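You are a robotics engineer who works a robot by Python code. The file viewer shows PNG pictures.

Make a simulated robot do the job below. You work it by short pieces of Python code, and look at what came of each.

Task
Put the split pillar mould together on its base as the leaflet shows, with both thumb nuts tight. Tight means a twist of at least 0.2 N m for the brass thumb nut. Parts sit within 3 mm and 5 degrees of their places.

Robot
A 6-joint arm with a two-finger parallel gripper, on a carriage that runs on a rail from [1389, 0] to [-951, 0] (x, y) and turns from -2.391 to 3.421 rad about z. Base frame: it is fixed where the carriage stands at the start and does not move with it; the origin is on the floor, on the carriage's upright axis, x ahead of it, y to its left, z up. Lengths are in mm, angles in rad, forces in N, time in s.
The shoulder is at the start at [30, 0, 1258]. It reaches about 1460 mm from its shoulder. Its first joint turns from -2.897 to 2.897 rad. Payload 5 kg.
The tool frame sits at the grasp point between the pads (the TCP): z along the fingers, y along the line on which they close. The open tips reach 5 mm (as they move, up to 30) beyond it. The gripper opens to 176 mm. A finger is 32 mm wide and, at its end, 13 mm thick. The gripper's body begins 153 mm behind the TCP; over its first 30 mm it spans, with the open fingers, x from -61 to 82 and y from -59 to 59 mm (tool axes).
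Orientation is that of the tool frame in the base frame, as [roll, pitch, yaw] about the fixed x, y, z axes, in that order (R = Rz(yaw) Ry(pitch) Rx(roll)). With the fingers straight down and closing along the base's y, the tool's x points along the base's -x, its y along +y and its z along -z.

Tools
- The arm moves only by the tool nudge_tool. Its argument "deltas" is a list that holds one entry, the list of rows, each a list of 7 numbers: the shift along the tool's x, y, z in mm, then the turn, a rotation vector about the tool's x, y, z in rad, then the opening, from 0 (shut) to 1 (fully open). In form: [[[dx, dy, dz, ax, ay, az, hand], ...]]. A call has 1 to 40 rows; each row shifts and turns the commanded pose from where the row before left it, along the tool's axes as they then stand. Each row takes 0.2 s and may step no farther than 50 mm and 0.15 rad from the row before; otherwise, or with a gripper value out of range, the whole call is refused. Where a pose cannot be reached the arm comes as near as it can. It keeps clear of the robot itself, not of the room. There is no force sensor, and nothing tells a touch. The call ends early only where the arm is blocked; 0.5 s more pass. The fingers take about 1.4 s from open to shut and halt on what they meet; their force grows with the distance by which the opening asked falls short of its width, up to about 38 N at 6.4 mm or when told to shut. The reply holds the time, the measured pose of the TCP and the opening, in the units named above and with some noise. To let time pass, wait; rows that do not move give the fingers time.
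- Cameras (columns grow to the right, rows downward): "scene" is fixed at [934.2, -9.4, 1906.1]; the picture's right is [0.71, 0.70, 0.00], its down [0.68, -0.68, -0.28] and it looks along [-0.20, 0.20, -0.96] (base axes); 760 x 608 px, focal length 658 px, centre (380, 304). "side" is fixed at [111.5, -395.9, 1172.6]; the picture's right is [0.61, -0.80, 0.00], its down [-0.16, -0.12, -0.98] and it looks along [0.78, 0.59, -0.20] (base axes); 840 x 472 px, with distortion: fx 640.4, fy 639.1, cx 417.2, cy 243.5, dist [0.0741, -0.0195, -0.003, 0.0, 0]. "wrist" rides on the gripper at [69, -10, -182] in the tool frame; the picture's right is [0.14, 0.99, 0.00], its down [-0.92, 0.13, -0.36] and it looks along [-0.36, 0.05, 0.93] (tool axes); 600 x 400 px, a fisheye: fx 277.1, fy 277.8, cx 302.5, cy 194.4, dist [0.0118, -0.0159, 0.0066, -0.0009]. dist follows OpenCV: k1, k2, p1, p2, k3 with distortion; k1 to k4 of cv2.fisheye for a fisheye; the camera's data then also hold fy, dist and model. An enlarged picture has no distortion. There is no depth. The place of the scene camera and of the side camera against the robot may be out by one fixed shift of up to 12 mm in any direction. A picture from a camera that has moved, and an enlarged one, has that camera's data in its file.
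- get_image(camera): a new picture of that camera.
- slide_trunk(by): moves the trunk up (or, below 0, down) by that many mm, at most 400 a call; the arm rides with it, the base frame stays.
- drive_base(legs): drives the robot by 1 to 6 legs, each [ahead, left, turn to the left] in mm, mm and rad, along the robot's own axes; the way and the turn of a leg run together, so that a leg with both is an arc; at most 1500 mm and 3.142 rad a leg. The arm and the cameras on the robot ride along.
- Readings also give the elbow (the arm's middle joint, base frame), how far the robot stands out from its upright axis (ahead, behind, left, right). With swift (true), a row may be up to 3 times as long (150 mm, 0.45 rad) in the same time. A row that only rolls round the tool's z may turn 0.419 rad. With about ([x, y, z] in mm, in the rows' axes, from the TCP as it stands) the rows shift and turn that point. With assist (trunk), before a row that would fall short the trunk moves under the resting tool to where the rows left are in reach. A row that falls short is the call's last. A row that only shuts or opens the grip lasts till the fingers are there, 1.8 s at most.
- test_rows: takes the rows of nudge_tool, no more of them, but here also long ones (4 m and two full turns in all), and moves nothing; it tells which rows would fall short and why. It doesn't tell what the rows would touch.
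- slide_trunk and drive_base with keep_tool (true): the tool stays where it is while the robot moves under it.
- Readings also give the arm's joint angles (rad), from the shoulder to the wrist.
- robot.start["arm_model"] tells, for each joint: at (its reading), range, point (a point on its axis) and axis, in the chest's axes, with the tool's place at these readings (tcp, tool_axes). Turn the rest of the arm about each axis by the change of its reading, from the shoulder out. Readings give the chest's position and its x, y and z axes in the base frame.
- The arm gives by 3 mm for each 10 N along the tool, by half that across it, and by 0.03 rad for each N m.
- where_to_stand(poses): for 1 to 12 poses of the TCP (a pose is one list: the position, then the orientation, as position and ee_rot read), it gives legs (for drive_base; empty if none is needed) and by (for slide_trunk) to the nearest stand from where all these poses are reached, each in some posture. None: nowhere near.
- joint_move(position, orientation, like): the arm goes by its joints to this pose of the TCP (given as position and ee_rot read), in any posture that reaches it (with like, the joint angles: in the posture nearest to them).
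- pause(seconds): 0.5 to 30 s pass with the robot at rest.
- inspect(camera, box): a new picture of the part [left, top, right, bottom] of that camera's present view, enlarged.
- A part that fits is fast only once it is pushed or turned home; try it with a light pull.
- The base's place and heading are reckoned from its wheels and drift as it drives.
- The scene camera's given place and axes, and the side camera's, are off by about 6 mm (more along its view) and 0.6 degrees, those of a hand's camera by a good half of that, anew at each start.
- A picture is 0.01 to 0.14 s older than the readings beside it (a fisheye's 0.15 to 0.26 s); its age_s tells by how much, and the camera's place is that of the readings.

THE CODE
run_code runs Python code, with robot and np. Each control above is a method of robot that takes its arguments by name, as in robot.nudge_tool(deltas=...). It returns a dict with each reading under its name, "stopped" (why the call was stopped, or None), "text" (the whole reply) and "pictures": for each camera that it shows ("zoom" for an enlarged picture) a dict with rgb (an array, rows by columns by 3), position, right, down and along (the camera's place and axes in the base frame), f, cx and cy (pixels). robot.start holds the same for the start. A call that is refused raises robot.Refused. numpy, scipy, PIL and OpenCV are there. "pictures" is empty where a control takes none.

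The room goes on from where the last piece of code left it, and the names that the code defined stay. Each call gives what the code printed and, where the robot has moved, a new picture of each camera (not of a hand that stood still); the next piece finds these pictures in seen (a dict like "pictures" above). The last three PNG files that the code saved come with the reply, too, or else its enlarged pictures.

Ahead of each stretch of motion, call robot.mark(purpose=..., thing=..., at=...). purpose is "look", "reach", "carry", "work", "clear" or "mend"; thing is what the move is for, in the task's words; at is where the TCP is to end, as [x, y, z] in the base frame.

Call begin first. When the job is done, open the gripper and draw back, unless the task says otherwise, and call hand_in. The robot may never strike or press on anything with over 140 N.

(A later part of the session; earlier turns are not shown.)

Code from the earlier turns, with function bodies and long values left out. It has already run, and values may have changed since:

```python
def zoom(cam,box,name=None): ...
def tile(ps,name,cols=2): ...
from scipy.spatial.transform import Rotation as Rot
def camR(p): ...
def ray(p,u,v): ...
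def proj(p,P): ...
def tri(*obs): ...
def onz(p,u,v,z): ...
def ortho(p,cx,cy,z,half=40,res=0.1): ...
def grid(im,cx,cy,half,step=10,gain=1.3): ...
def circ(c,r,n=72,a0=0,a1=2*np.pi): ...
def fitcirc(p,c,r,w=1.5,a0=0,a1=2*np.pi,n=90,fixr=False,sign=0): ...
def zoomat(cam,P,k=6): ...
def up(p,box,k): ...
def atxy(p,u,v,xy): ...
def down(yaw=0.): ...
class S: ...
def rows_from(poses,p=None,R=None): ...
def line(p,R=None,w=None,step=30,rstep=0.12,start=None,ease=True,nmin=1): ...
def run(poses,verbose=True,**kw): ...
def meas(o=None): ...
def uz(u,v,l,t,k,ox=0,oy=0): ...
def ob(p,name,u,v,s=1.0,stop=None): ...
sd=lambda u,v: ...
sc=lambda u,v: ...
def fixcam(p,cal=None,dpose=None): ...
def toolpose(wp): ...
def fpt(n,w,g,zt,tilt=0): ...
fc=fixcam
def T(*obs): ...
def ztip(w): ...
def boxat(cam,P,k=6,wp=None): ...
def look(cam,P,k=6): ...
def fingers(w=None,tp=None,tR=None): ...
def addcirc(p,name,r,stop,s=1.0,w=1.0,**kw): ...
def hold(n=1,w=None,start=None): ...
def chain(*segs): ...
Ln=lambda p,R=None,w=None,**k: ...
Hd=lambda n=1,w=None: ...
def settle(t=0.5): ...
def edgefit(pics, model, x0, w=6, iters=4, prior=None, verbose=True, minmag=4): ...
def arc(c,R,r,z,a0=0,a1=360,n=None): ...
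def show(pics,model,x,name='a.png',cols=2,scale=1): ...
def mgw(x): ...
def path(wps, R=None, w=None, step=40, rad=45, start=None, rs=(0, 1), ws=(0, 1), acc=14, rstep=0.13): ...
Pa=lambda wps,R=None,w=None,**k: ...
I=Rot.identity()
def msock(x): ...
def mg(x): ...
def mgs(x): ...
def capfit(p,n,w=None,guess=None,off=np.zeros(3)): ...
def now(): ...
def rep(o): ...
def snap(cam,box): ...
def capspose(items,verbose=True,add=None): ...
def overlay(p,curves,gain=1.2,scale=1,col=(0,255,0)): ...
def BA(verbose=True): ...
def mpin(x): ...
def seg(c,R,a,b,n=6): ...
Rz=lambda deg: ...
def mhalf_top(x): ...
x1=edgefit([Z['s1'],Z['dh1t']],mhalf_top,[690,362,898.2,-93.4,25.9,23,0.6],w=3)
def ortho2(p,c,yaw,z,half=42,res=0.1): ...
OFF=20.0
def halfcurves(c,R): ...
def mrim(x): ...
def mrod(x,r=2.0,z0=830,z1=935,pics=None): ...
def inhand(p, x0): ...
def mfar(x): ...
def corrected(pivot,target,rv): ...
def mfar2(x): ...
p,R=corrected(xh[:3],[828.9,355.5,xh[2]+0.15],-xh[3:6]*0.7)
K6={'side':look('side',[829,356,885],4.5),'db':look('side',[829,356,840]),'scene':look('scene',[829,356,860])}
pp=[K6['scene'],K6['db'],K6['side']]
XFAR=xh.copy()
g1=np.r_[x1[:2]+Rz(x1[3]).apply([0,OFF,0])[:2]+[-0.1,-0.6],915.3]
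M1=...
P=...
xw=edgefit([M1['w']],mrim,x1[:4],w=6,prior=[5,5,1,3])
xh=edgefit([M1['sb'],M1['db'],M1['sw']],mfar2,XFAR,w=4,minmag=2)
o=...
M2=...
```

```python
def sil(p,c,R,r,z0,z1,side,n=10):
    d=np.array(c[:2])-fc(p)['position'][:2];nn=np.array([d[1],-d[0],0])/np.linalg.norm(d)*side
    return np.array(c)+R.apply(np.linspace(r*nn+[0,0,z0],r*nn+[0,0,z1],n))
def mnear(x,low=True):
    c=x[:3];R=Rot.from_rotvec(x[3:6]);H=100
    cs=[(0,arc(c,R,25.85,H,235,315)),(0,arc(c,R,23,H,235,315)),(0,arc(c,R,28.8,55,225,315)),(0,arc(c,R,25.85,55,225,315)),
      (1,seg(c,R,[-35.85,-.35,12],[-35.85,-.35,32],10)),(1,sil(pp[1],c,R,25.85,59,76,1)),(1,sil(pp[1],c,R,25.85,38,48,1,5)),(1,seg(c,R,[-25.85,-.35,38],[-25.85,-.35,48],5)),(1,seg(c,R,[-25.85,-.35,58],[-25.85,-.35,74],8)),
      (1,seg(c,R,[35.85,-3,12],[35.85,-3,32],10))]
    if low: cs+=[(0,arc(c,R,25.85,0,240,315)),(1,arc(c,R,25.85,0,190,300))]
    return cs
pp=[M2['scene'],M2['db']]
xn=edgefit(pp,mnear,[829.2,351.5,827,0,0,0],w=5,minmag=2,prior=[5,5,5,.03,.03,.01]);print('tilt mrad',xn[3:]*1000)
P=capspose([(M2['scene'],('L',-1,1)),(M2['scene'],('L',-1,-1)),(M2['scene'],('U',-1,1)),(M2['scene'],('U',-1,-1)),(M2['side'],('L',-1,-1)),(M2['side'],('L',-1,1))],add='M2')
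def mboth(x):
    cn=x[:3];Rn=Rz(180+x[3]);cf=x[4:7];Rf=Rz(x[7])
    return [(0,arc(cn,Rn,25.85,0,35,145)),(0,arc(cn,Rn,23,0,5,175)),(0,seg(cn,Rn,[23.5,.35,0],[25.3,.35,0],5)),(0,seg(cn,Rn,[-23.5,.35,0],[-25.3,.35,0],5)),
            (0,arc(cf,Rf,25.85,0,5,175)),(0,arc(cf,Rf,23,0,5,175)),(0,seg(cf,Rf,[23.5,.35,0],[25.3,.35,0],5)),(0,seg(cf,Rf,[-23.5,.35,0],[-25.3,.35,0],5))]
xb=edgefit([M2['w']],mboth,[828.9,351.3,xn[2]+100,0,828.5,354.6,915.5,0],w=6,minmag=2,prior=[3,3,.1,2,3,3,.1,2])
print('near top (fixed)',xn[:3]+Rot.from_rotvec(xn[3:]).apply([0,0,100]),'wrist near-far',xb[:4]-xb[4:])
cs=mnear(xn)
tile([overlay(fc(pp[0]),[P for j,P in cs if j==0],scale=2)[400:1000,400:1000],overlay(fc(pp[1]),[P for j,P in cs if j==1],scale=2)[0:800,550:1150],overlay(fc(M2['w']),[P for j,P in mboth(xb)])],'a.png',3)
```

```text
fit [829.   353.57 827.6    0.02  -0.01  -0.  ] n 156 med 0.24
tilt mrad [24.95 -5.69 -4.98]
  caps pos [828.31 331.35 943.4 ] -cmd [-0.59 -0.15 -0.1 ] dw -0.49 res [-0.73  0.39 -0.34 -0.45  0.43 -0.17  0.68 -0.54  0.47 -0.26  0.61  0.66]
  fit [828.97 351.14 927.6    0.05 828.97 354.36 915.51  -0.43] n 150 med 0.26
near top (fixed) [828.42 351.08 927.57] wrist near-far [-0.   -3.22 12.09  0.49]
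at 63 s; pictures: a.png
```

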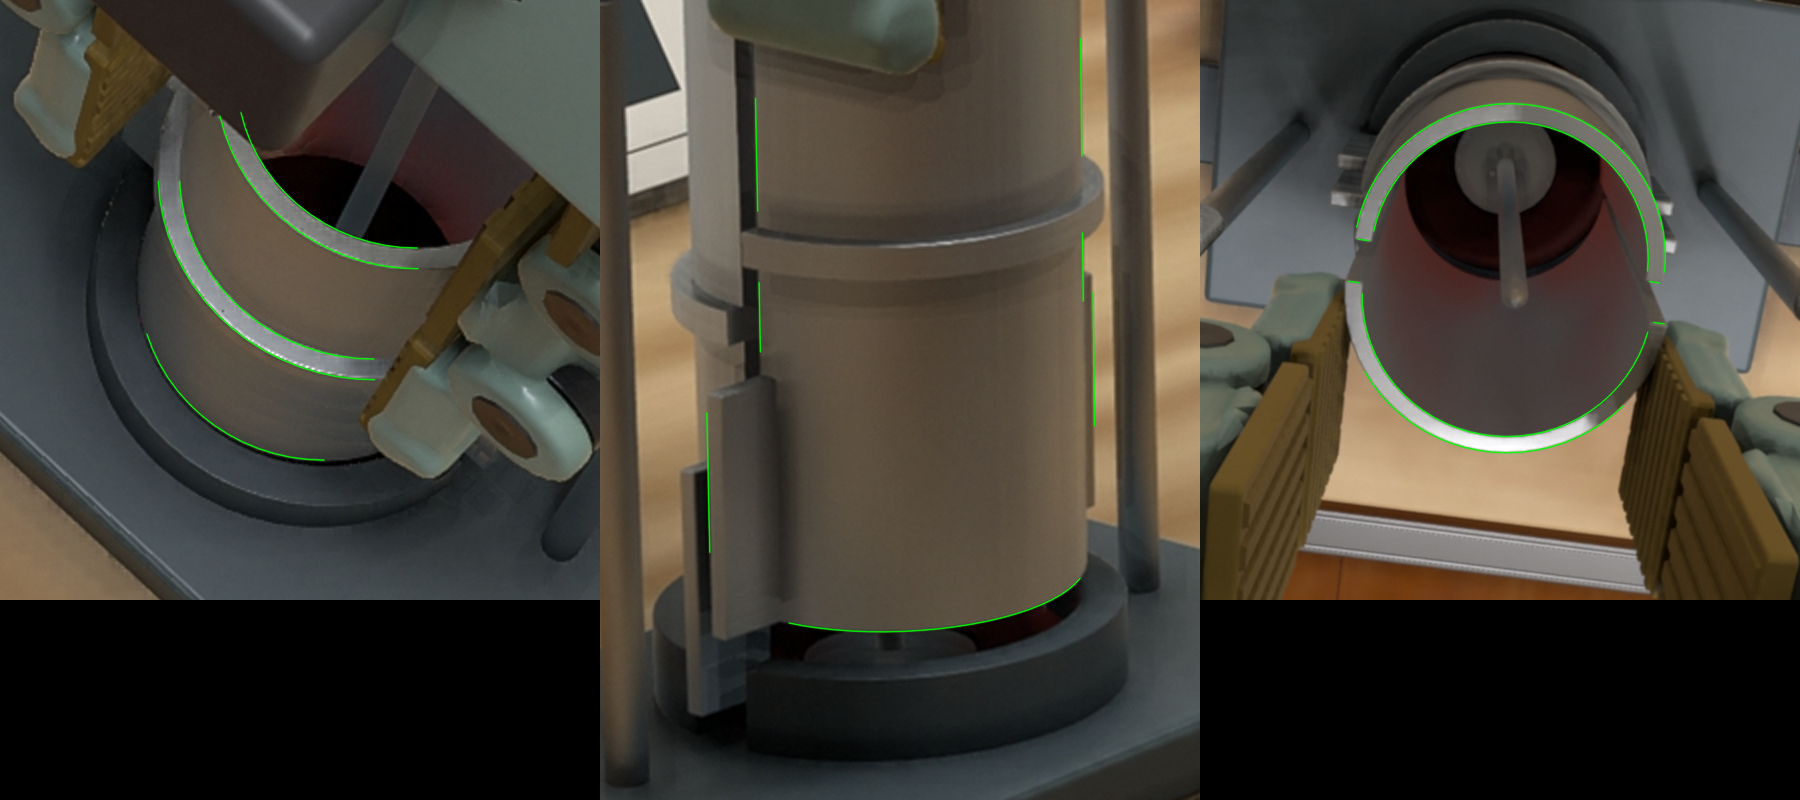

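```python
p,R=corrected(xn[:3],[828.8,354.9,824.3],np.array([-0.021,0.004,0.0]))
o=run(line(p,R,nmin=4),verbose=False);settle()
M3={'w':look('wrist',S.tp+S.tR.apply([15,0,30]),5),'db':look('side',[829,356,840]),'scene':look('scene',[829,356,860])}
pp=[M3['scene'],M3['db']]
xn=edgefit(pp,mnear,[828.8,354.9,824.3,0.003,0,0],w=4,minmag=2,prior=[5,5,5,.03,.03,.01]);print('tilt mrad',xn[3:]*1000)
xb=edgefit([M3['w']],mboth,[828.9,354.6,xn[2]+100,0,828.8,354.4,915.5,0],w=6,minmag=2,prior=[3,3,.1,2,3,3,.1,2])
print('near top (fixed)',xn[:3]+Rot.from_rotvec(xn[3:]).apply([0,0,100]),'wrist near-far',xb[:4]-xb[4:])
cs=mnear(xn)
tile([overlay(fc(pp[0]),[P for j,P in cs if j==0],scale=2)[400:1000,400:1000],overlay(fc(pp[1]),[P for j,P in cs if j==1],scale=2)[0:800,550:1150],overlay(fc(M3['w']),[P for j,P in mboth(xb)])],'a.png',3)
```

```text
t 64.8 cmd [829.17 335.27 940.64] | cam-cmd [0.18 0.77 0.2 ] read-cmd [-0.27  0.73  0.16] | rot cam [ 4.53 -0.88  2.95] read [ 8.   -0.4   2.17] w 50.2 j7 1.986
  fit [828.28 355.3  824.5    0.     0.    -0.01] n 158 med 0.27
tilt mrad [ 3.3   2.87 -5.6 ]
  fit [829.02 354.94 924.48  -0.41 828.97 354.54 915.49  -0.16] n 151 med 0.26
near top (fixed) [828.57 354.97 924.5 ] wrist near-far [ 0.05  0.41  8.99 -0.25]
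at 65 s; pictures: scene, wrist, side, a.png
```

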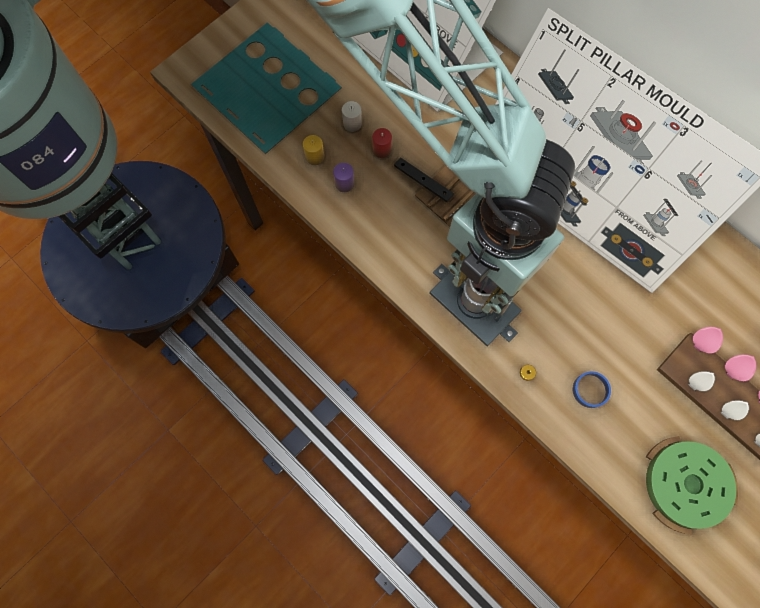

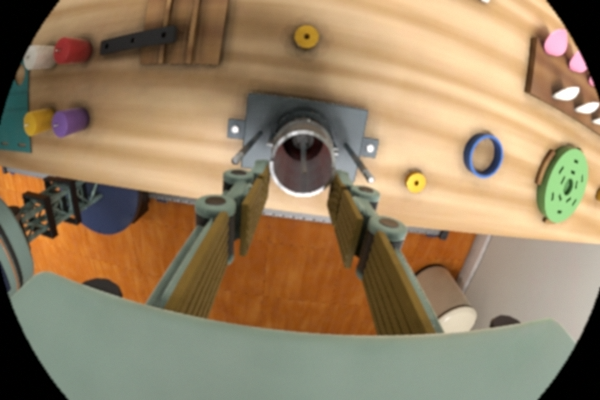

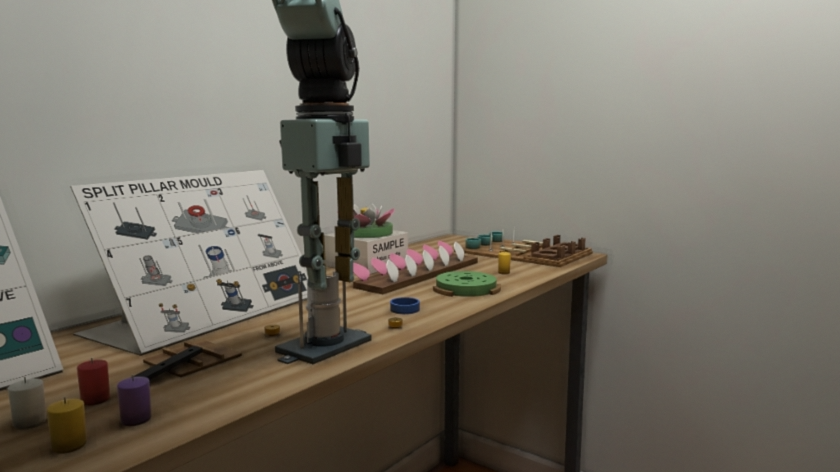

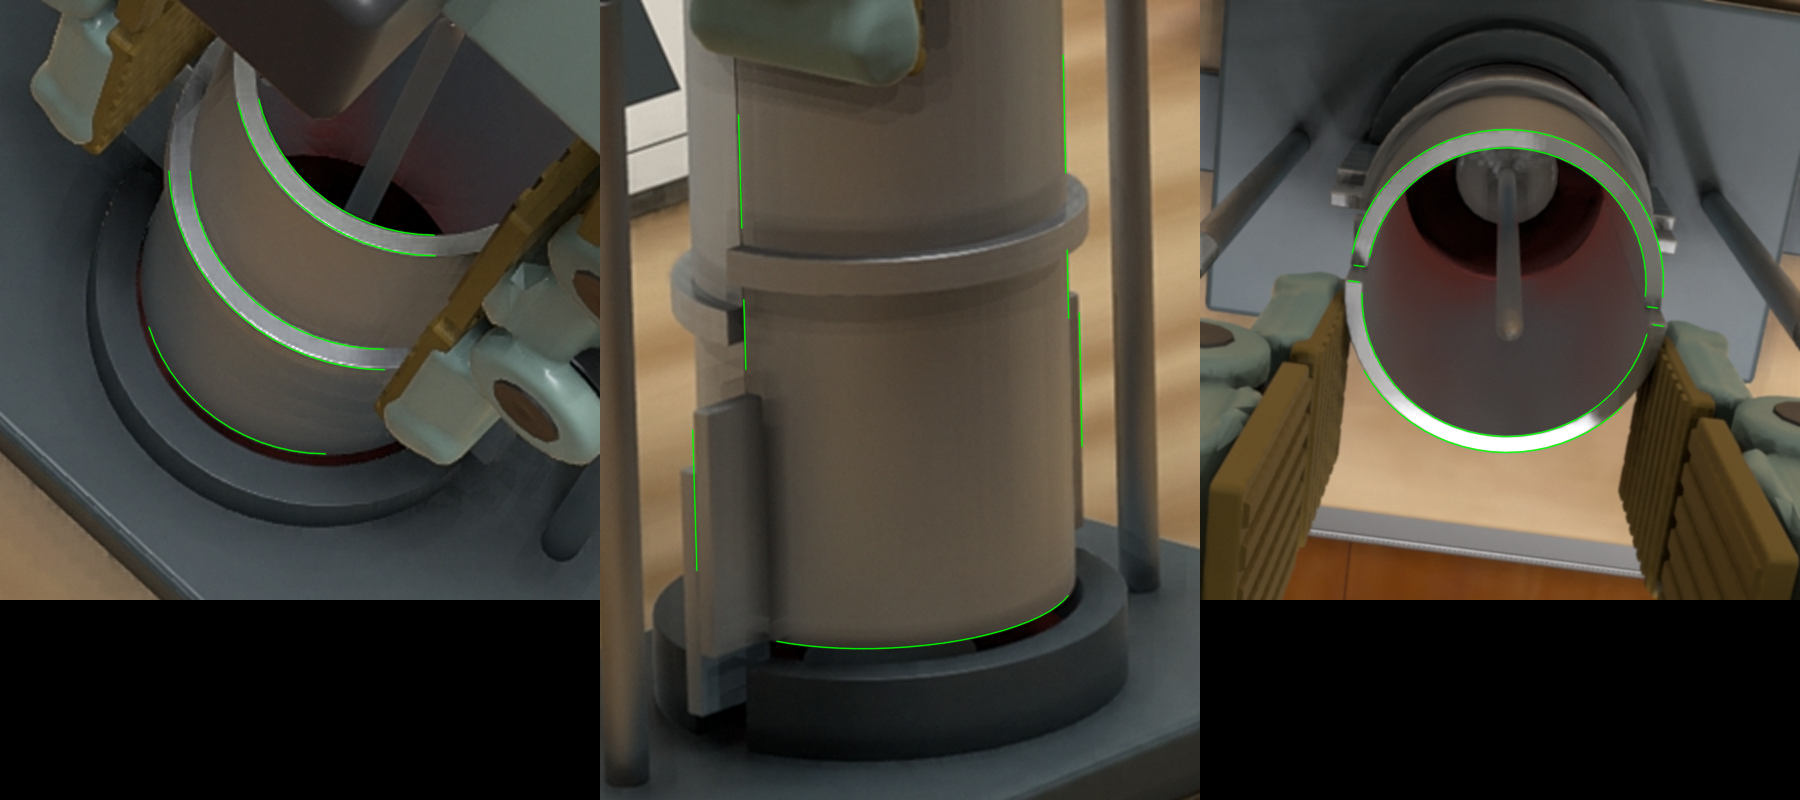

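```python
p=S.p+[0.35,-0.15,0]
o=run(chain(Ln(p+[0,0,-1.5],nmin=1,ease=False),Ln(p+[0,0,-8.9],nmin=4,ease=False)),verbose=False);settle()
M4={'w':look('wrist',S.tp+S.tR.apply([15,0,30]),5),'db':look('side',[829,356,840]),'scene':look('scene',[829,356,860])}
pp=[M4['scene'],M4['db']]
xn=edgefit(pp,lambda x:mnear(x,False),[828.6,355.1,815.8,0.003,0,0],w=4,minmag=2,prior=[5,5,5,.03,.03,.01]);print('tilt mrad',xn[3:]*1000)
xb=edgefit([M4['w']],mboth,[828.9,354.6,915.6,0,828.8,354.4,915.5,0],w=6,minmag=2,prior=[3,3,.5,2,3,3,.5,2])
print('wrist near-far',xb[:4]-xb[4:])
tile([overlay(fc(pp[0]),[],scale=2)[400:1000,400:1000],overlay(fc(pp[1]),[],scale=2)[0:800,550:1150],M4['w']],'a.png',3)
```

```text
t 66.8 cmd [829.52 335.12 931.74] | cam-cmd [-1.67 -0.18 -0.43] read-cmd [-0.22  0.08  0.76] | rot cam [ 6.23 -0.39  2.89] read [ 8.   -0.4   2.17] w 50.2 j7 1.986
  fit [828.61 355.72 815.81   0.01   0.    -0.01] n 122 med 0.23
tilt mrad [  7.48   1.54 -14.39]
  fit [829.01 354.62 915.7    0.08 828.86 354.07 914.67  -0.1 ] n 150 med 0.28
wrist near-far [0.15 0.55 1.02 0.17]
at 67 s; pictures: scene, wrist, side, a.png
```

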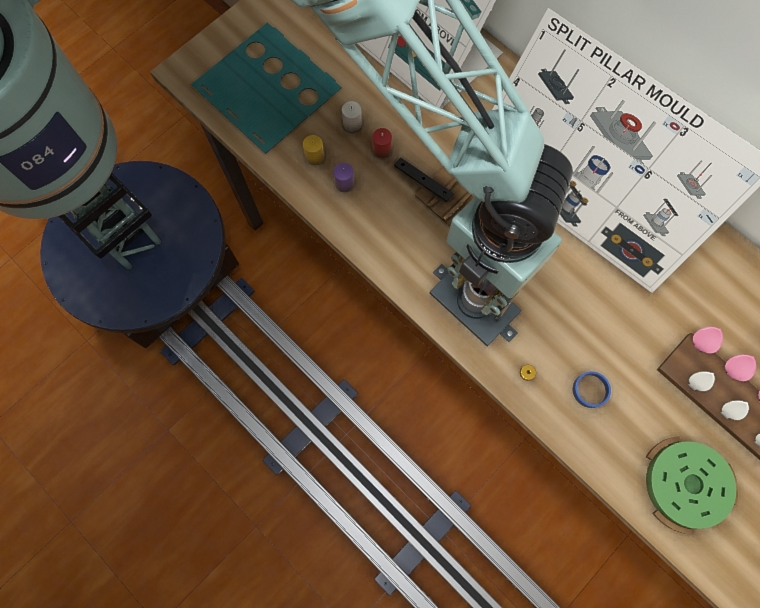

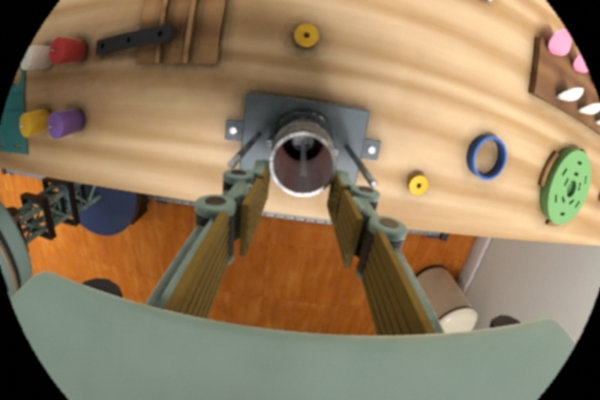

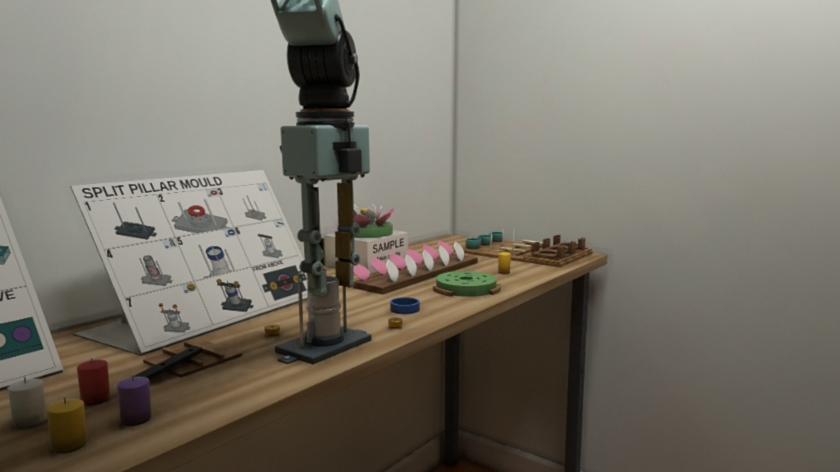

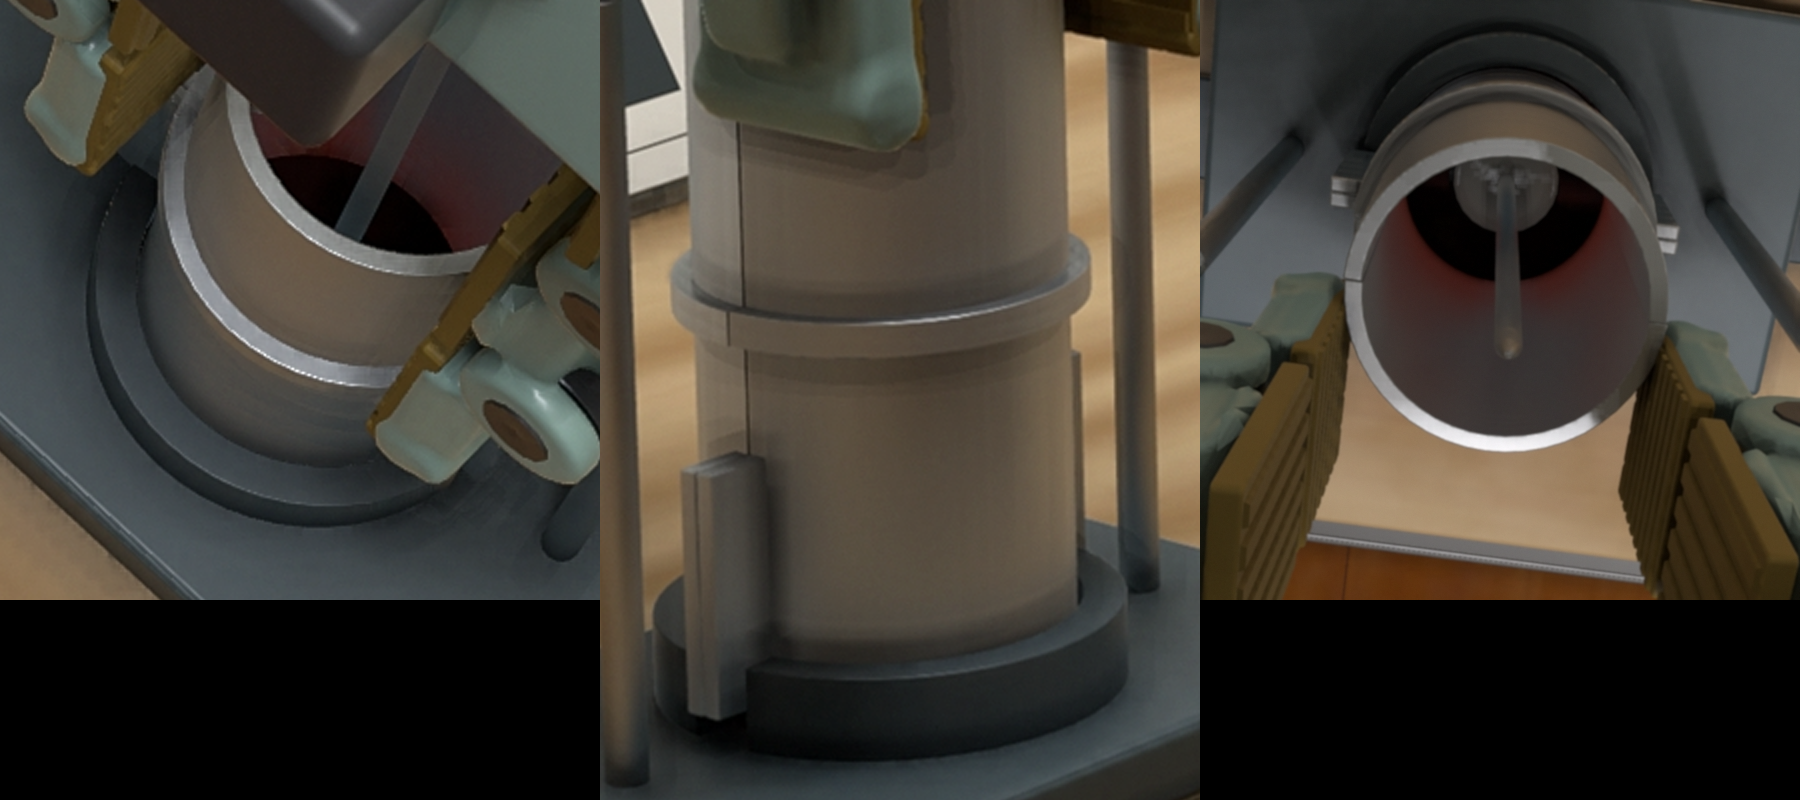

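```python
rg=np.r_[S.P['ring'][:2]+[0.2,-0.8],832.8]
st0=(S.p.copy(),S.R,56/176)
pth=path([S.p+[0,-8,4],[835,322,1000],[rg[0],rg[1],985],rg],R=down(0),w=74,rs=(0.2,0.8),ws=(0.2,0.7),rad=45,rstep=0.145,start=st0)
tr=robot.test_rows(deltas=[rows_from(pth)]);print(len(pth),tr['text'])
if 'every row' in tr['text']:
    robot.mark(purpose='clear',thing='mould half',at=[835,322,1000])
    o=run(hold(1,56),verbose=False)
    robot.mark(purpose='reach',thing='blue ring',at=list(map(float,rg)))
    o=run(pth,verbose=False);settle()
    R1={'side':look('side',S.tp-[0,0,10],6),'w':look('wrist',S.P['ring'],4),'scene':look('scene',S.P['ring']),'db':look('side',[829,356,840]),'sb':look('scene',[829,356,860]),'sw':look('side',[829,356,885],4.5)}
    P=capspose([(R1['scene'],('L',1,-1)),(R1['scene'],('U',1,-1)),(R1['side'],('L',1,-1)),(R1['side'],('L',1,1))],add='R1')
    print('ring wrist in tool',S.tR.inv().apply(fitcirc(fc(R1['w']),S.P['ring'],26.6,w=1.4)[0]-S.tp),'fixed',S.tR.inv().apply(S.P['ring']-P))
    tile([overlay(fc(R1[k]),fingers()+[circ(S.P['ring'],30)]) for k in ('side','w')]+[R1['sw'],R1['sb']],'a.png')
```

```text
30 every row is in reach
t 74.2 cmd [1075.61  377.38  832.8 ] | cam-cmd [ 0.49  0.97 -0.2 ] read-cmd [-0.01 -0.08 -0.5 ] | rot cam [-2.21  1.11 -0.74] read [-1.59  2.   -1.59] w 72.9 j7 0.347
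  caps pos [1075.1  378.2  833.5] -cmd [-0.51  0.82  0.7 ] dw 0.05 res [ 0.01 -0.45  0.05  0.17  0.36 -0.03  0.02  0.17]
ring wrist in tool [-0.09 -0.05 16.15] fixed [-0.32 -0.   16.98]
at 74 s; pictures: scene, wrist, side, a.png
```

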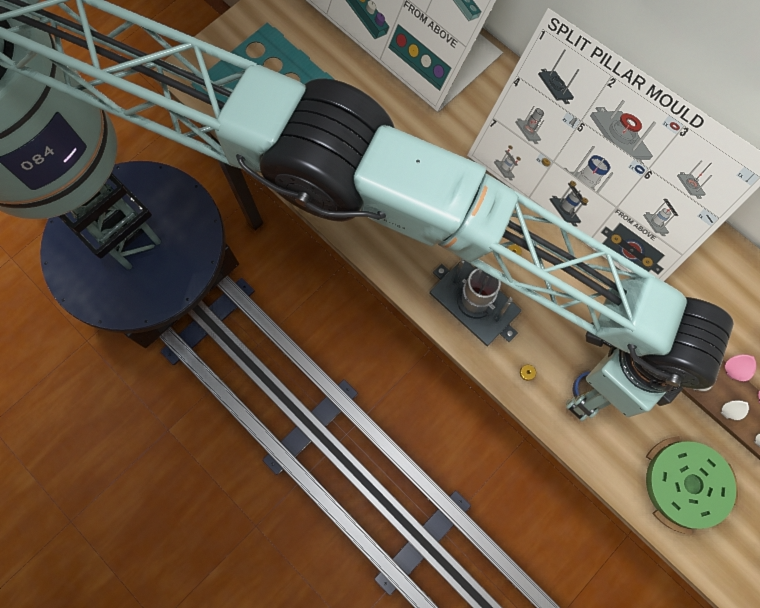

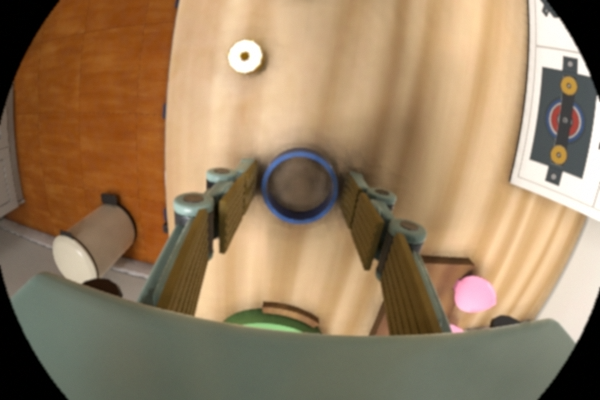

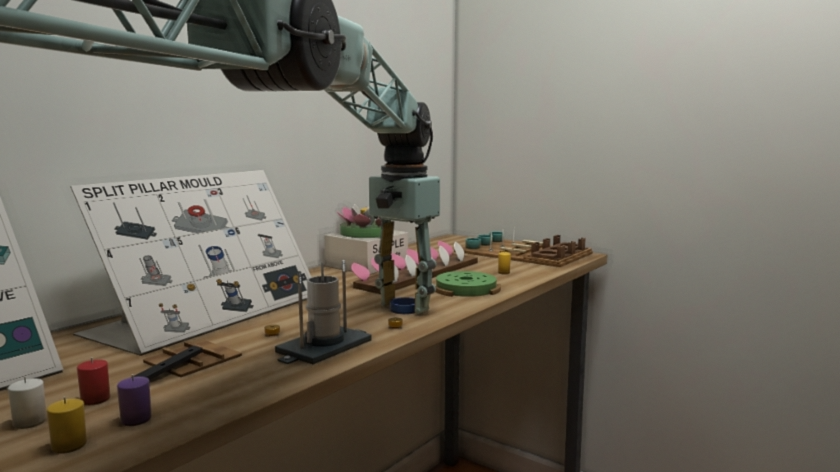

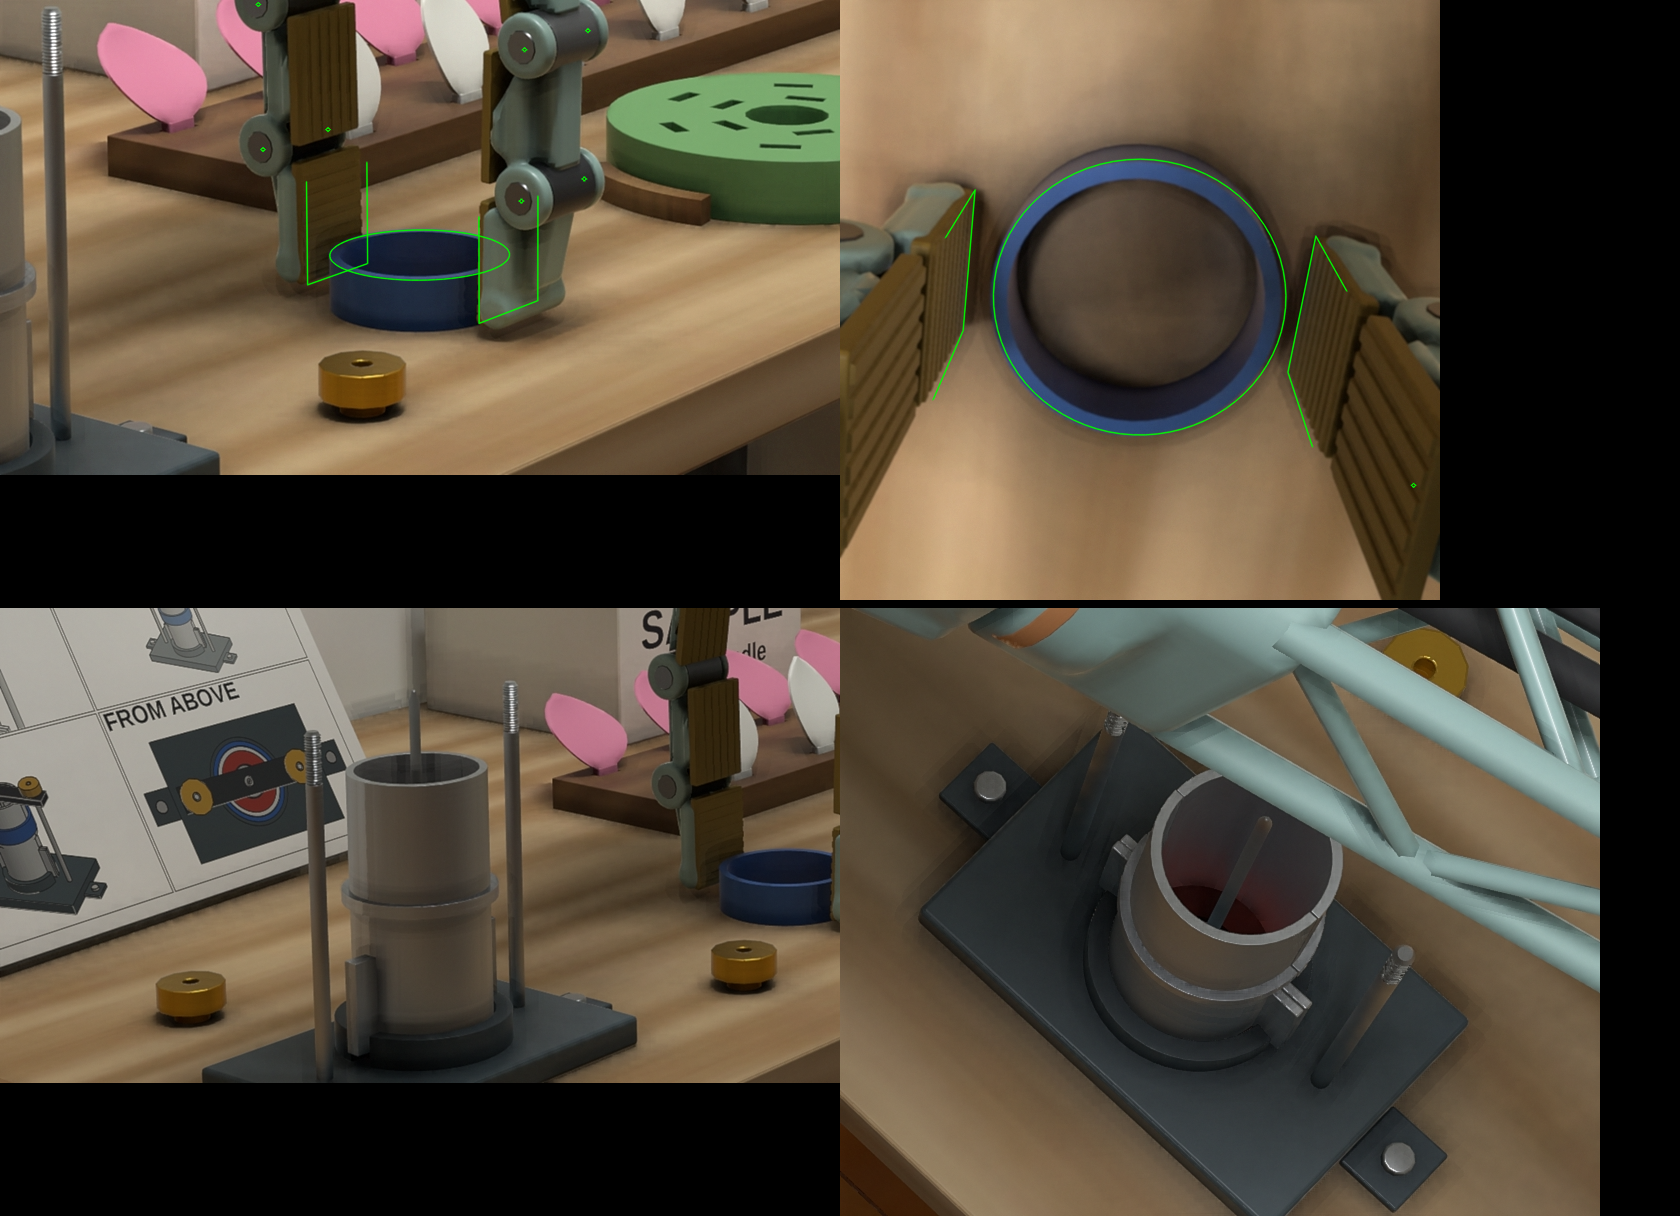

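```python
def mtube(x):
    c=x[:3]
    return [(0,arc(c,I,25.85,0,150,350)),(0,arc(c,I,23,0,150,400)),(1,arc(c,I,25.85,0,60,130)),(1,arc(c,I,25.85,0,-40,30)),(1,arc(c,I,23,0,170,290)),(1,sil(R1['sw'],c,I,25.85,-35,-5,1)),(1,sil(R1['sw'],c,I,25.85,-35,-5,-1))]
xt=edgefit([R1['sb'],R1['sw']],mtube,[828.6,354.7,915.5],w=4,minmag=2)
o=run(chain(Hd(1,56.5),Hd(1)),verbose=False);rep(o)
robot.mark(purpose='carry',thing='blue ring',at=[828.6,354.7,905.5])
o=run(path([[1070,377,1005],[828.7,354.3,1005],[828.7,354.3,953.5]],rad=42,acc=11),verbose=False);settle()
R2={'side':look('side',[829,355,925],6),'w':look('wrist',S.tp-[0,0,25],4.5),'scene':look('scene',[829,355,915])}
tile([R2['side'],R2['w'],R2['scene']],'a.png')
```

```text
fit [828.26 354.87 915.25] n 160 med 0.25
t 75.2 cmd [1075.61  377.38  832.8 ] | cam-cmd [ 0.51  0.97 -0.09] read-cmd [ 0.09 -0.08 -0.4 ] | rot cam [-2.2   1.02 -0.74] read [-1.59  2.   -1.59] w 60.1 j7 0.347
t 79.2 cmd [828.7 354.3 953.5] | cam-cmd [-0.21  0.77 -0.9 ] read-cmd [ 1.  -0.2 -0.2] | rot cam [-1.46  1.26 -2.31] read [-1.59  2.   -1.59] w 60.1 j7 0.419
at 79 s; pictures: scene, wrist, side, a.png
```

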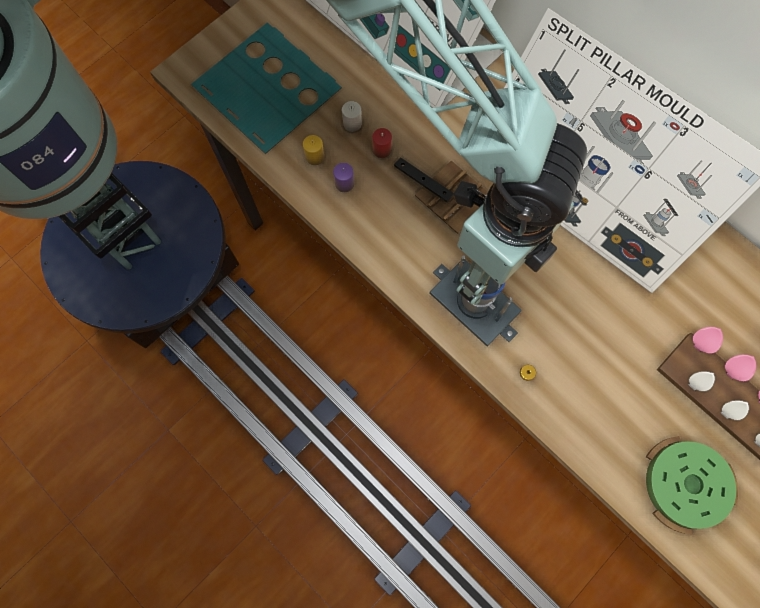

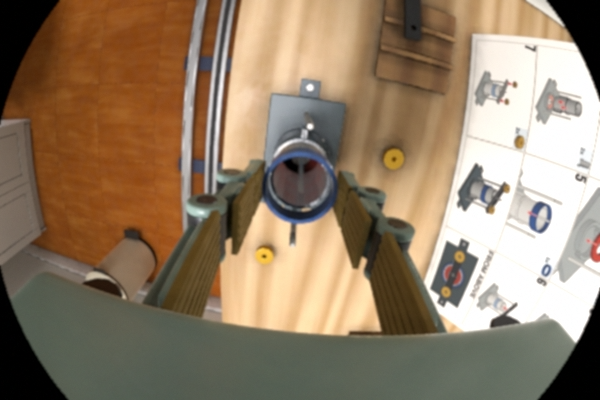

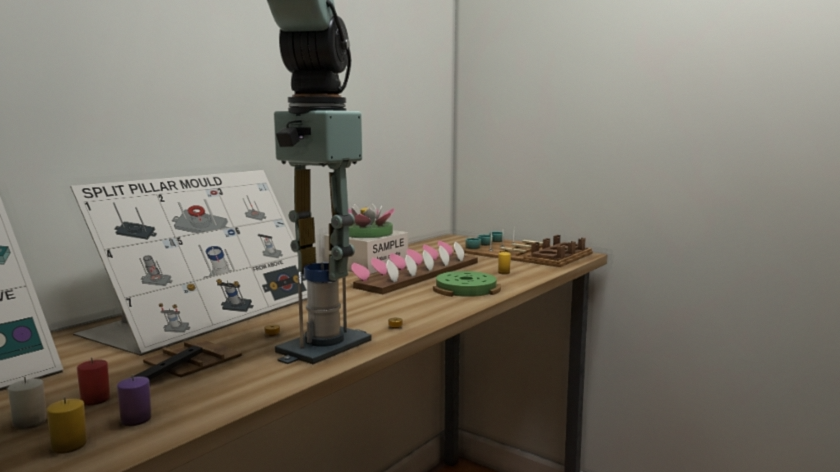

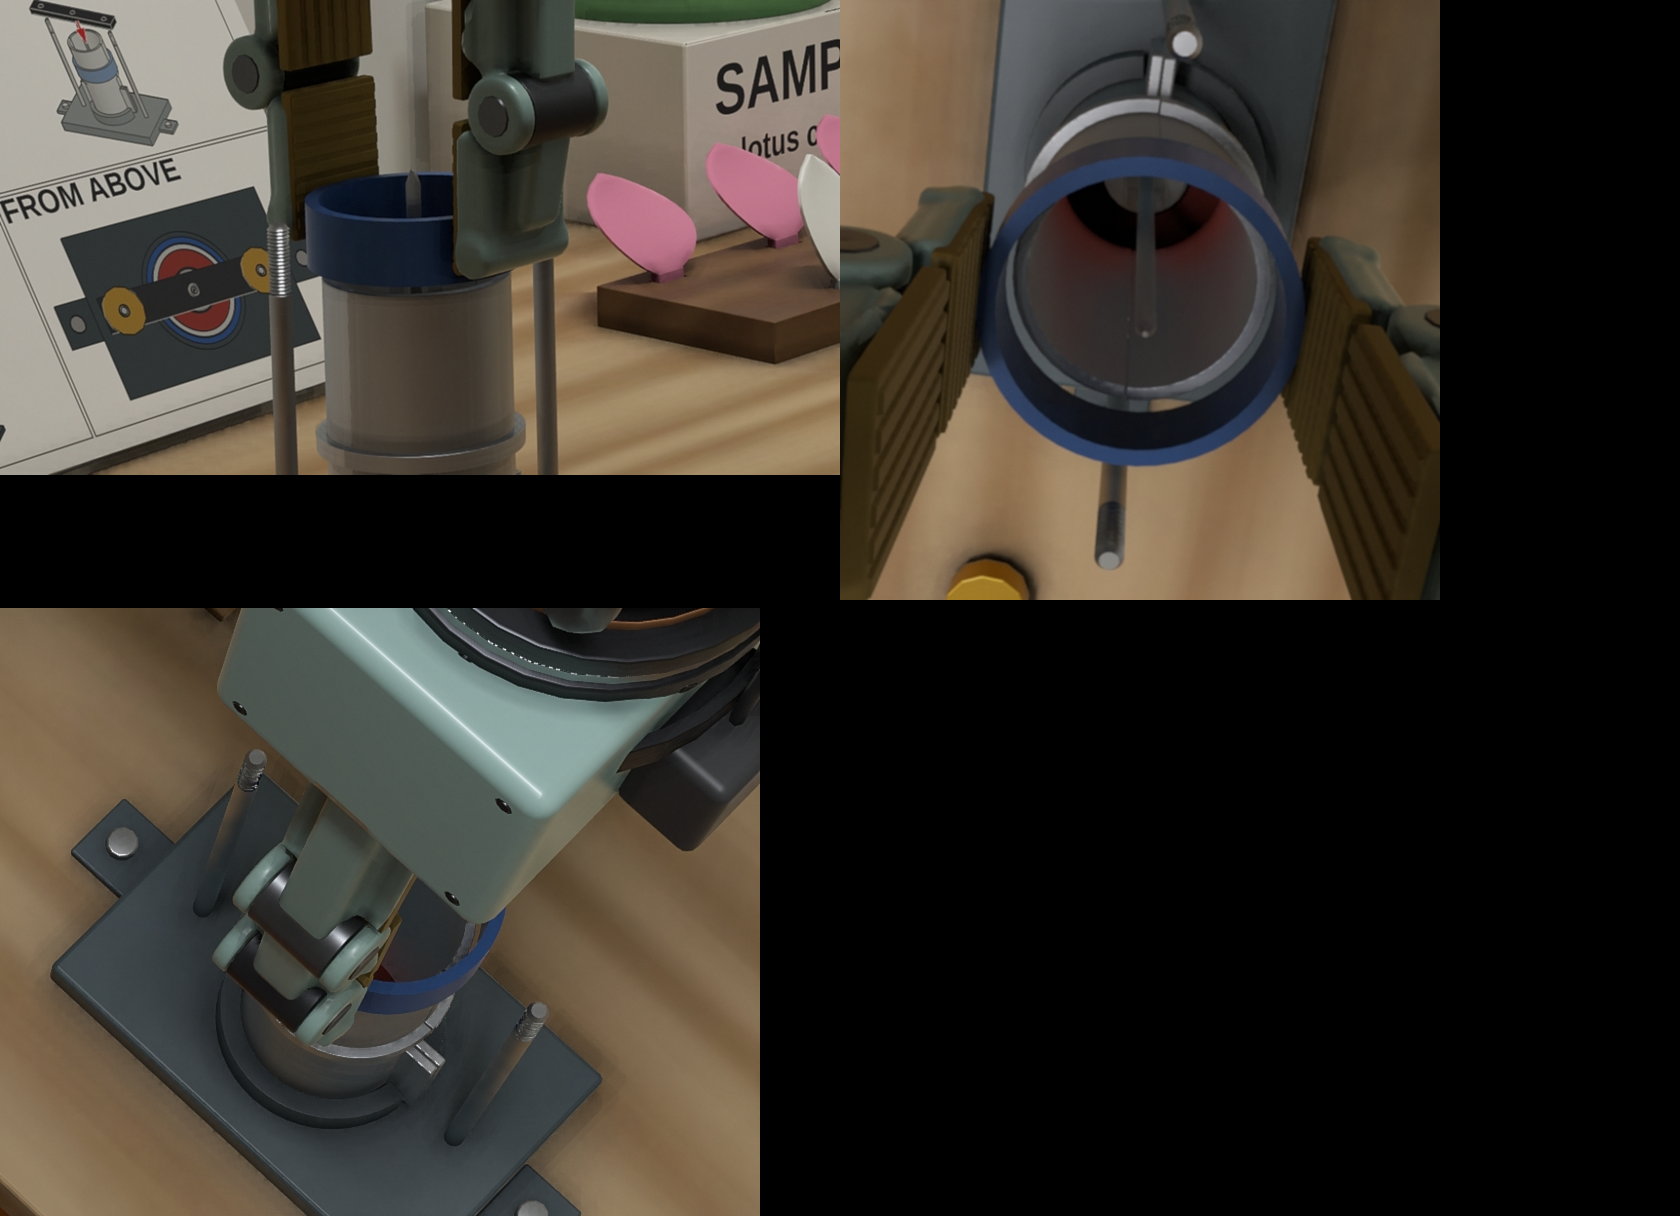

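```python
def mring(x):
    c=x[:3];R=Rot.from_rotvec([x[3],x[4],0])
    return [(0,arc(c,R,30.05,18,-45,35)),(0,arc(c,R,26.6,18,-45,25)),(0,arc(c,R,30.05,0,-50,-10)),(1,arc(c,R,30.05,18,20,130)),(1,arc(c,R,30.05,0,165,240)),(1,arc(c,R,26.6,18,150,240)),(1,sil(pp[1],c,R,30.05,3,15,-1))]
pp=[R2['scene'],R2['side']]
xr_=edgefit(pp,mring,[828.7,354.8,918.5,0,0],w=5,minmag=2,prior=[5,5,5,.02,.02]);print(xr_[3:]*1000)
def mw(x):
    c=x[:3];t=x[3:6]
    return [(0,arc(c,I,30.05,18,-75,75)),(0,arc(c,I,26.6,18,110,250)),(0,arc(c,I,26.6,18,-70,70)),(0,arc(c,I,26.6,0,-35,35)),(0,arc(t,I,23,0,-100,100)),(0,arc(t,I,25.85,0,8,30)),(0,arc(t,I,25.85,0,-30,-8))]
xw=edgefit([R2['w']],mw,[828.7,354.8,xr_[2],828.5,354.8,915.3],w=5,minmag=2,prior=[3,3,.1,3,3,.1]);print('wrist ring-tube',xw[:3]-xw[3:],'fixed',xr_[:3]-xt)
cs=mring(xr_)
tile([overlay(fc(pp[0]),[P for j,P in cs if j==0],scale=2)[400:1000,550:1150],overlay(fc(pp[1]),[P for j,P in cs if j==1],scale=2)[200:800,550:1150],overlay(fc(R2['w']),[P for j,P in mw(xw)],gain=1.6)],'a.png',3)
```

```text
fit [828.51 354.61 919.01   0.     0.  ] n 105 med 0.01
[0.35 1.7 ]
  fit [829.44 354.49 917.69 828.61 354.53 915.3 ] n 156 med 0.25
wrist ring-tube [ 0.83 -0.05  2.39] fixed [ 0.25 -0.26  3.76]
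at 79 s; pictures: a.png
```

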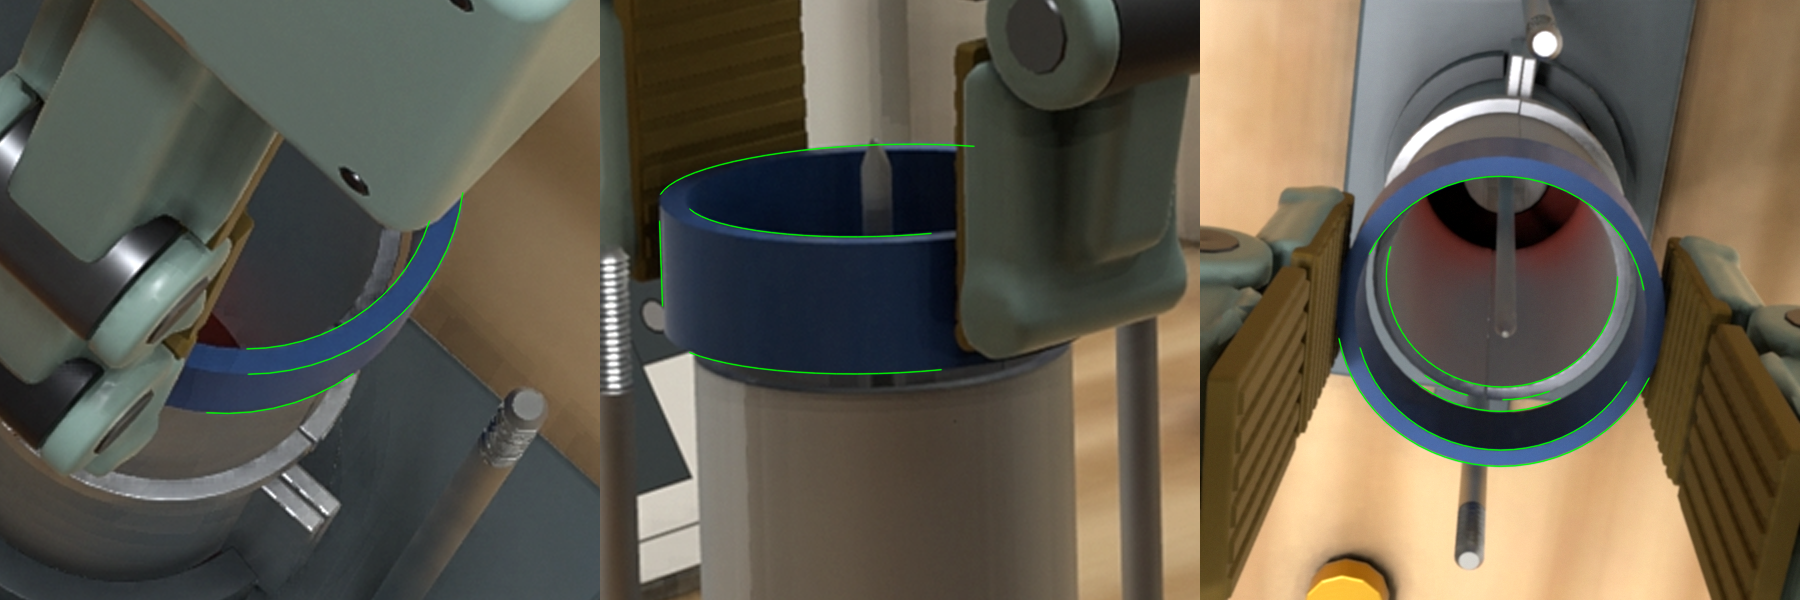

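```python
p=S.p+[-0.3,0.2,0]
o=run(chain(Ln(p+[0,0,-2],nmin=1,ease=False),Ln(p+[0,0,-9],nmin=3,ease=False)),verbose=False);settle()
R3={'side':look('side',[829,355,925],6),'w':look('wrist',S.tp-[0,0,25],4.5),'scene':look('scene',[829,355,915])}
pp=[R3['scene'],R3['side']]
xr_=edgefit(pp,mring,[828.3,354.8,910,0,0],w=6,minmag=2,prior=[5,5,5,.02,.02]);print(xr_[3:]*1000)
tile([R3['side'],R3['w']],'a.png')
```

```text
t 80.8 cmd [828.4 354.5 944.5] | cam-cmd [ 0.22  1.38 -0.68] read-cmd [ 0.2 -1.   0.7] | rot cam [-1.05  1.06 -1.87] read [-1.59  2.   -1.59] w 60.1 j7 0.419
  fit [828.35 354.5  910.39  -0.     0.  ] n 105 med 0.05
[-0.8   1.94]
at 81 s; pictures: scene, wrist, side, a.png
```

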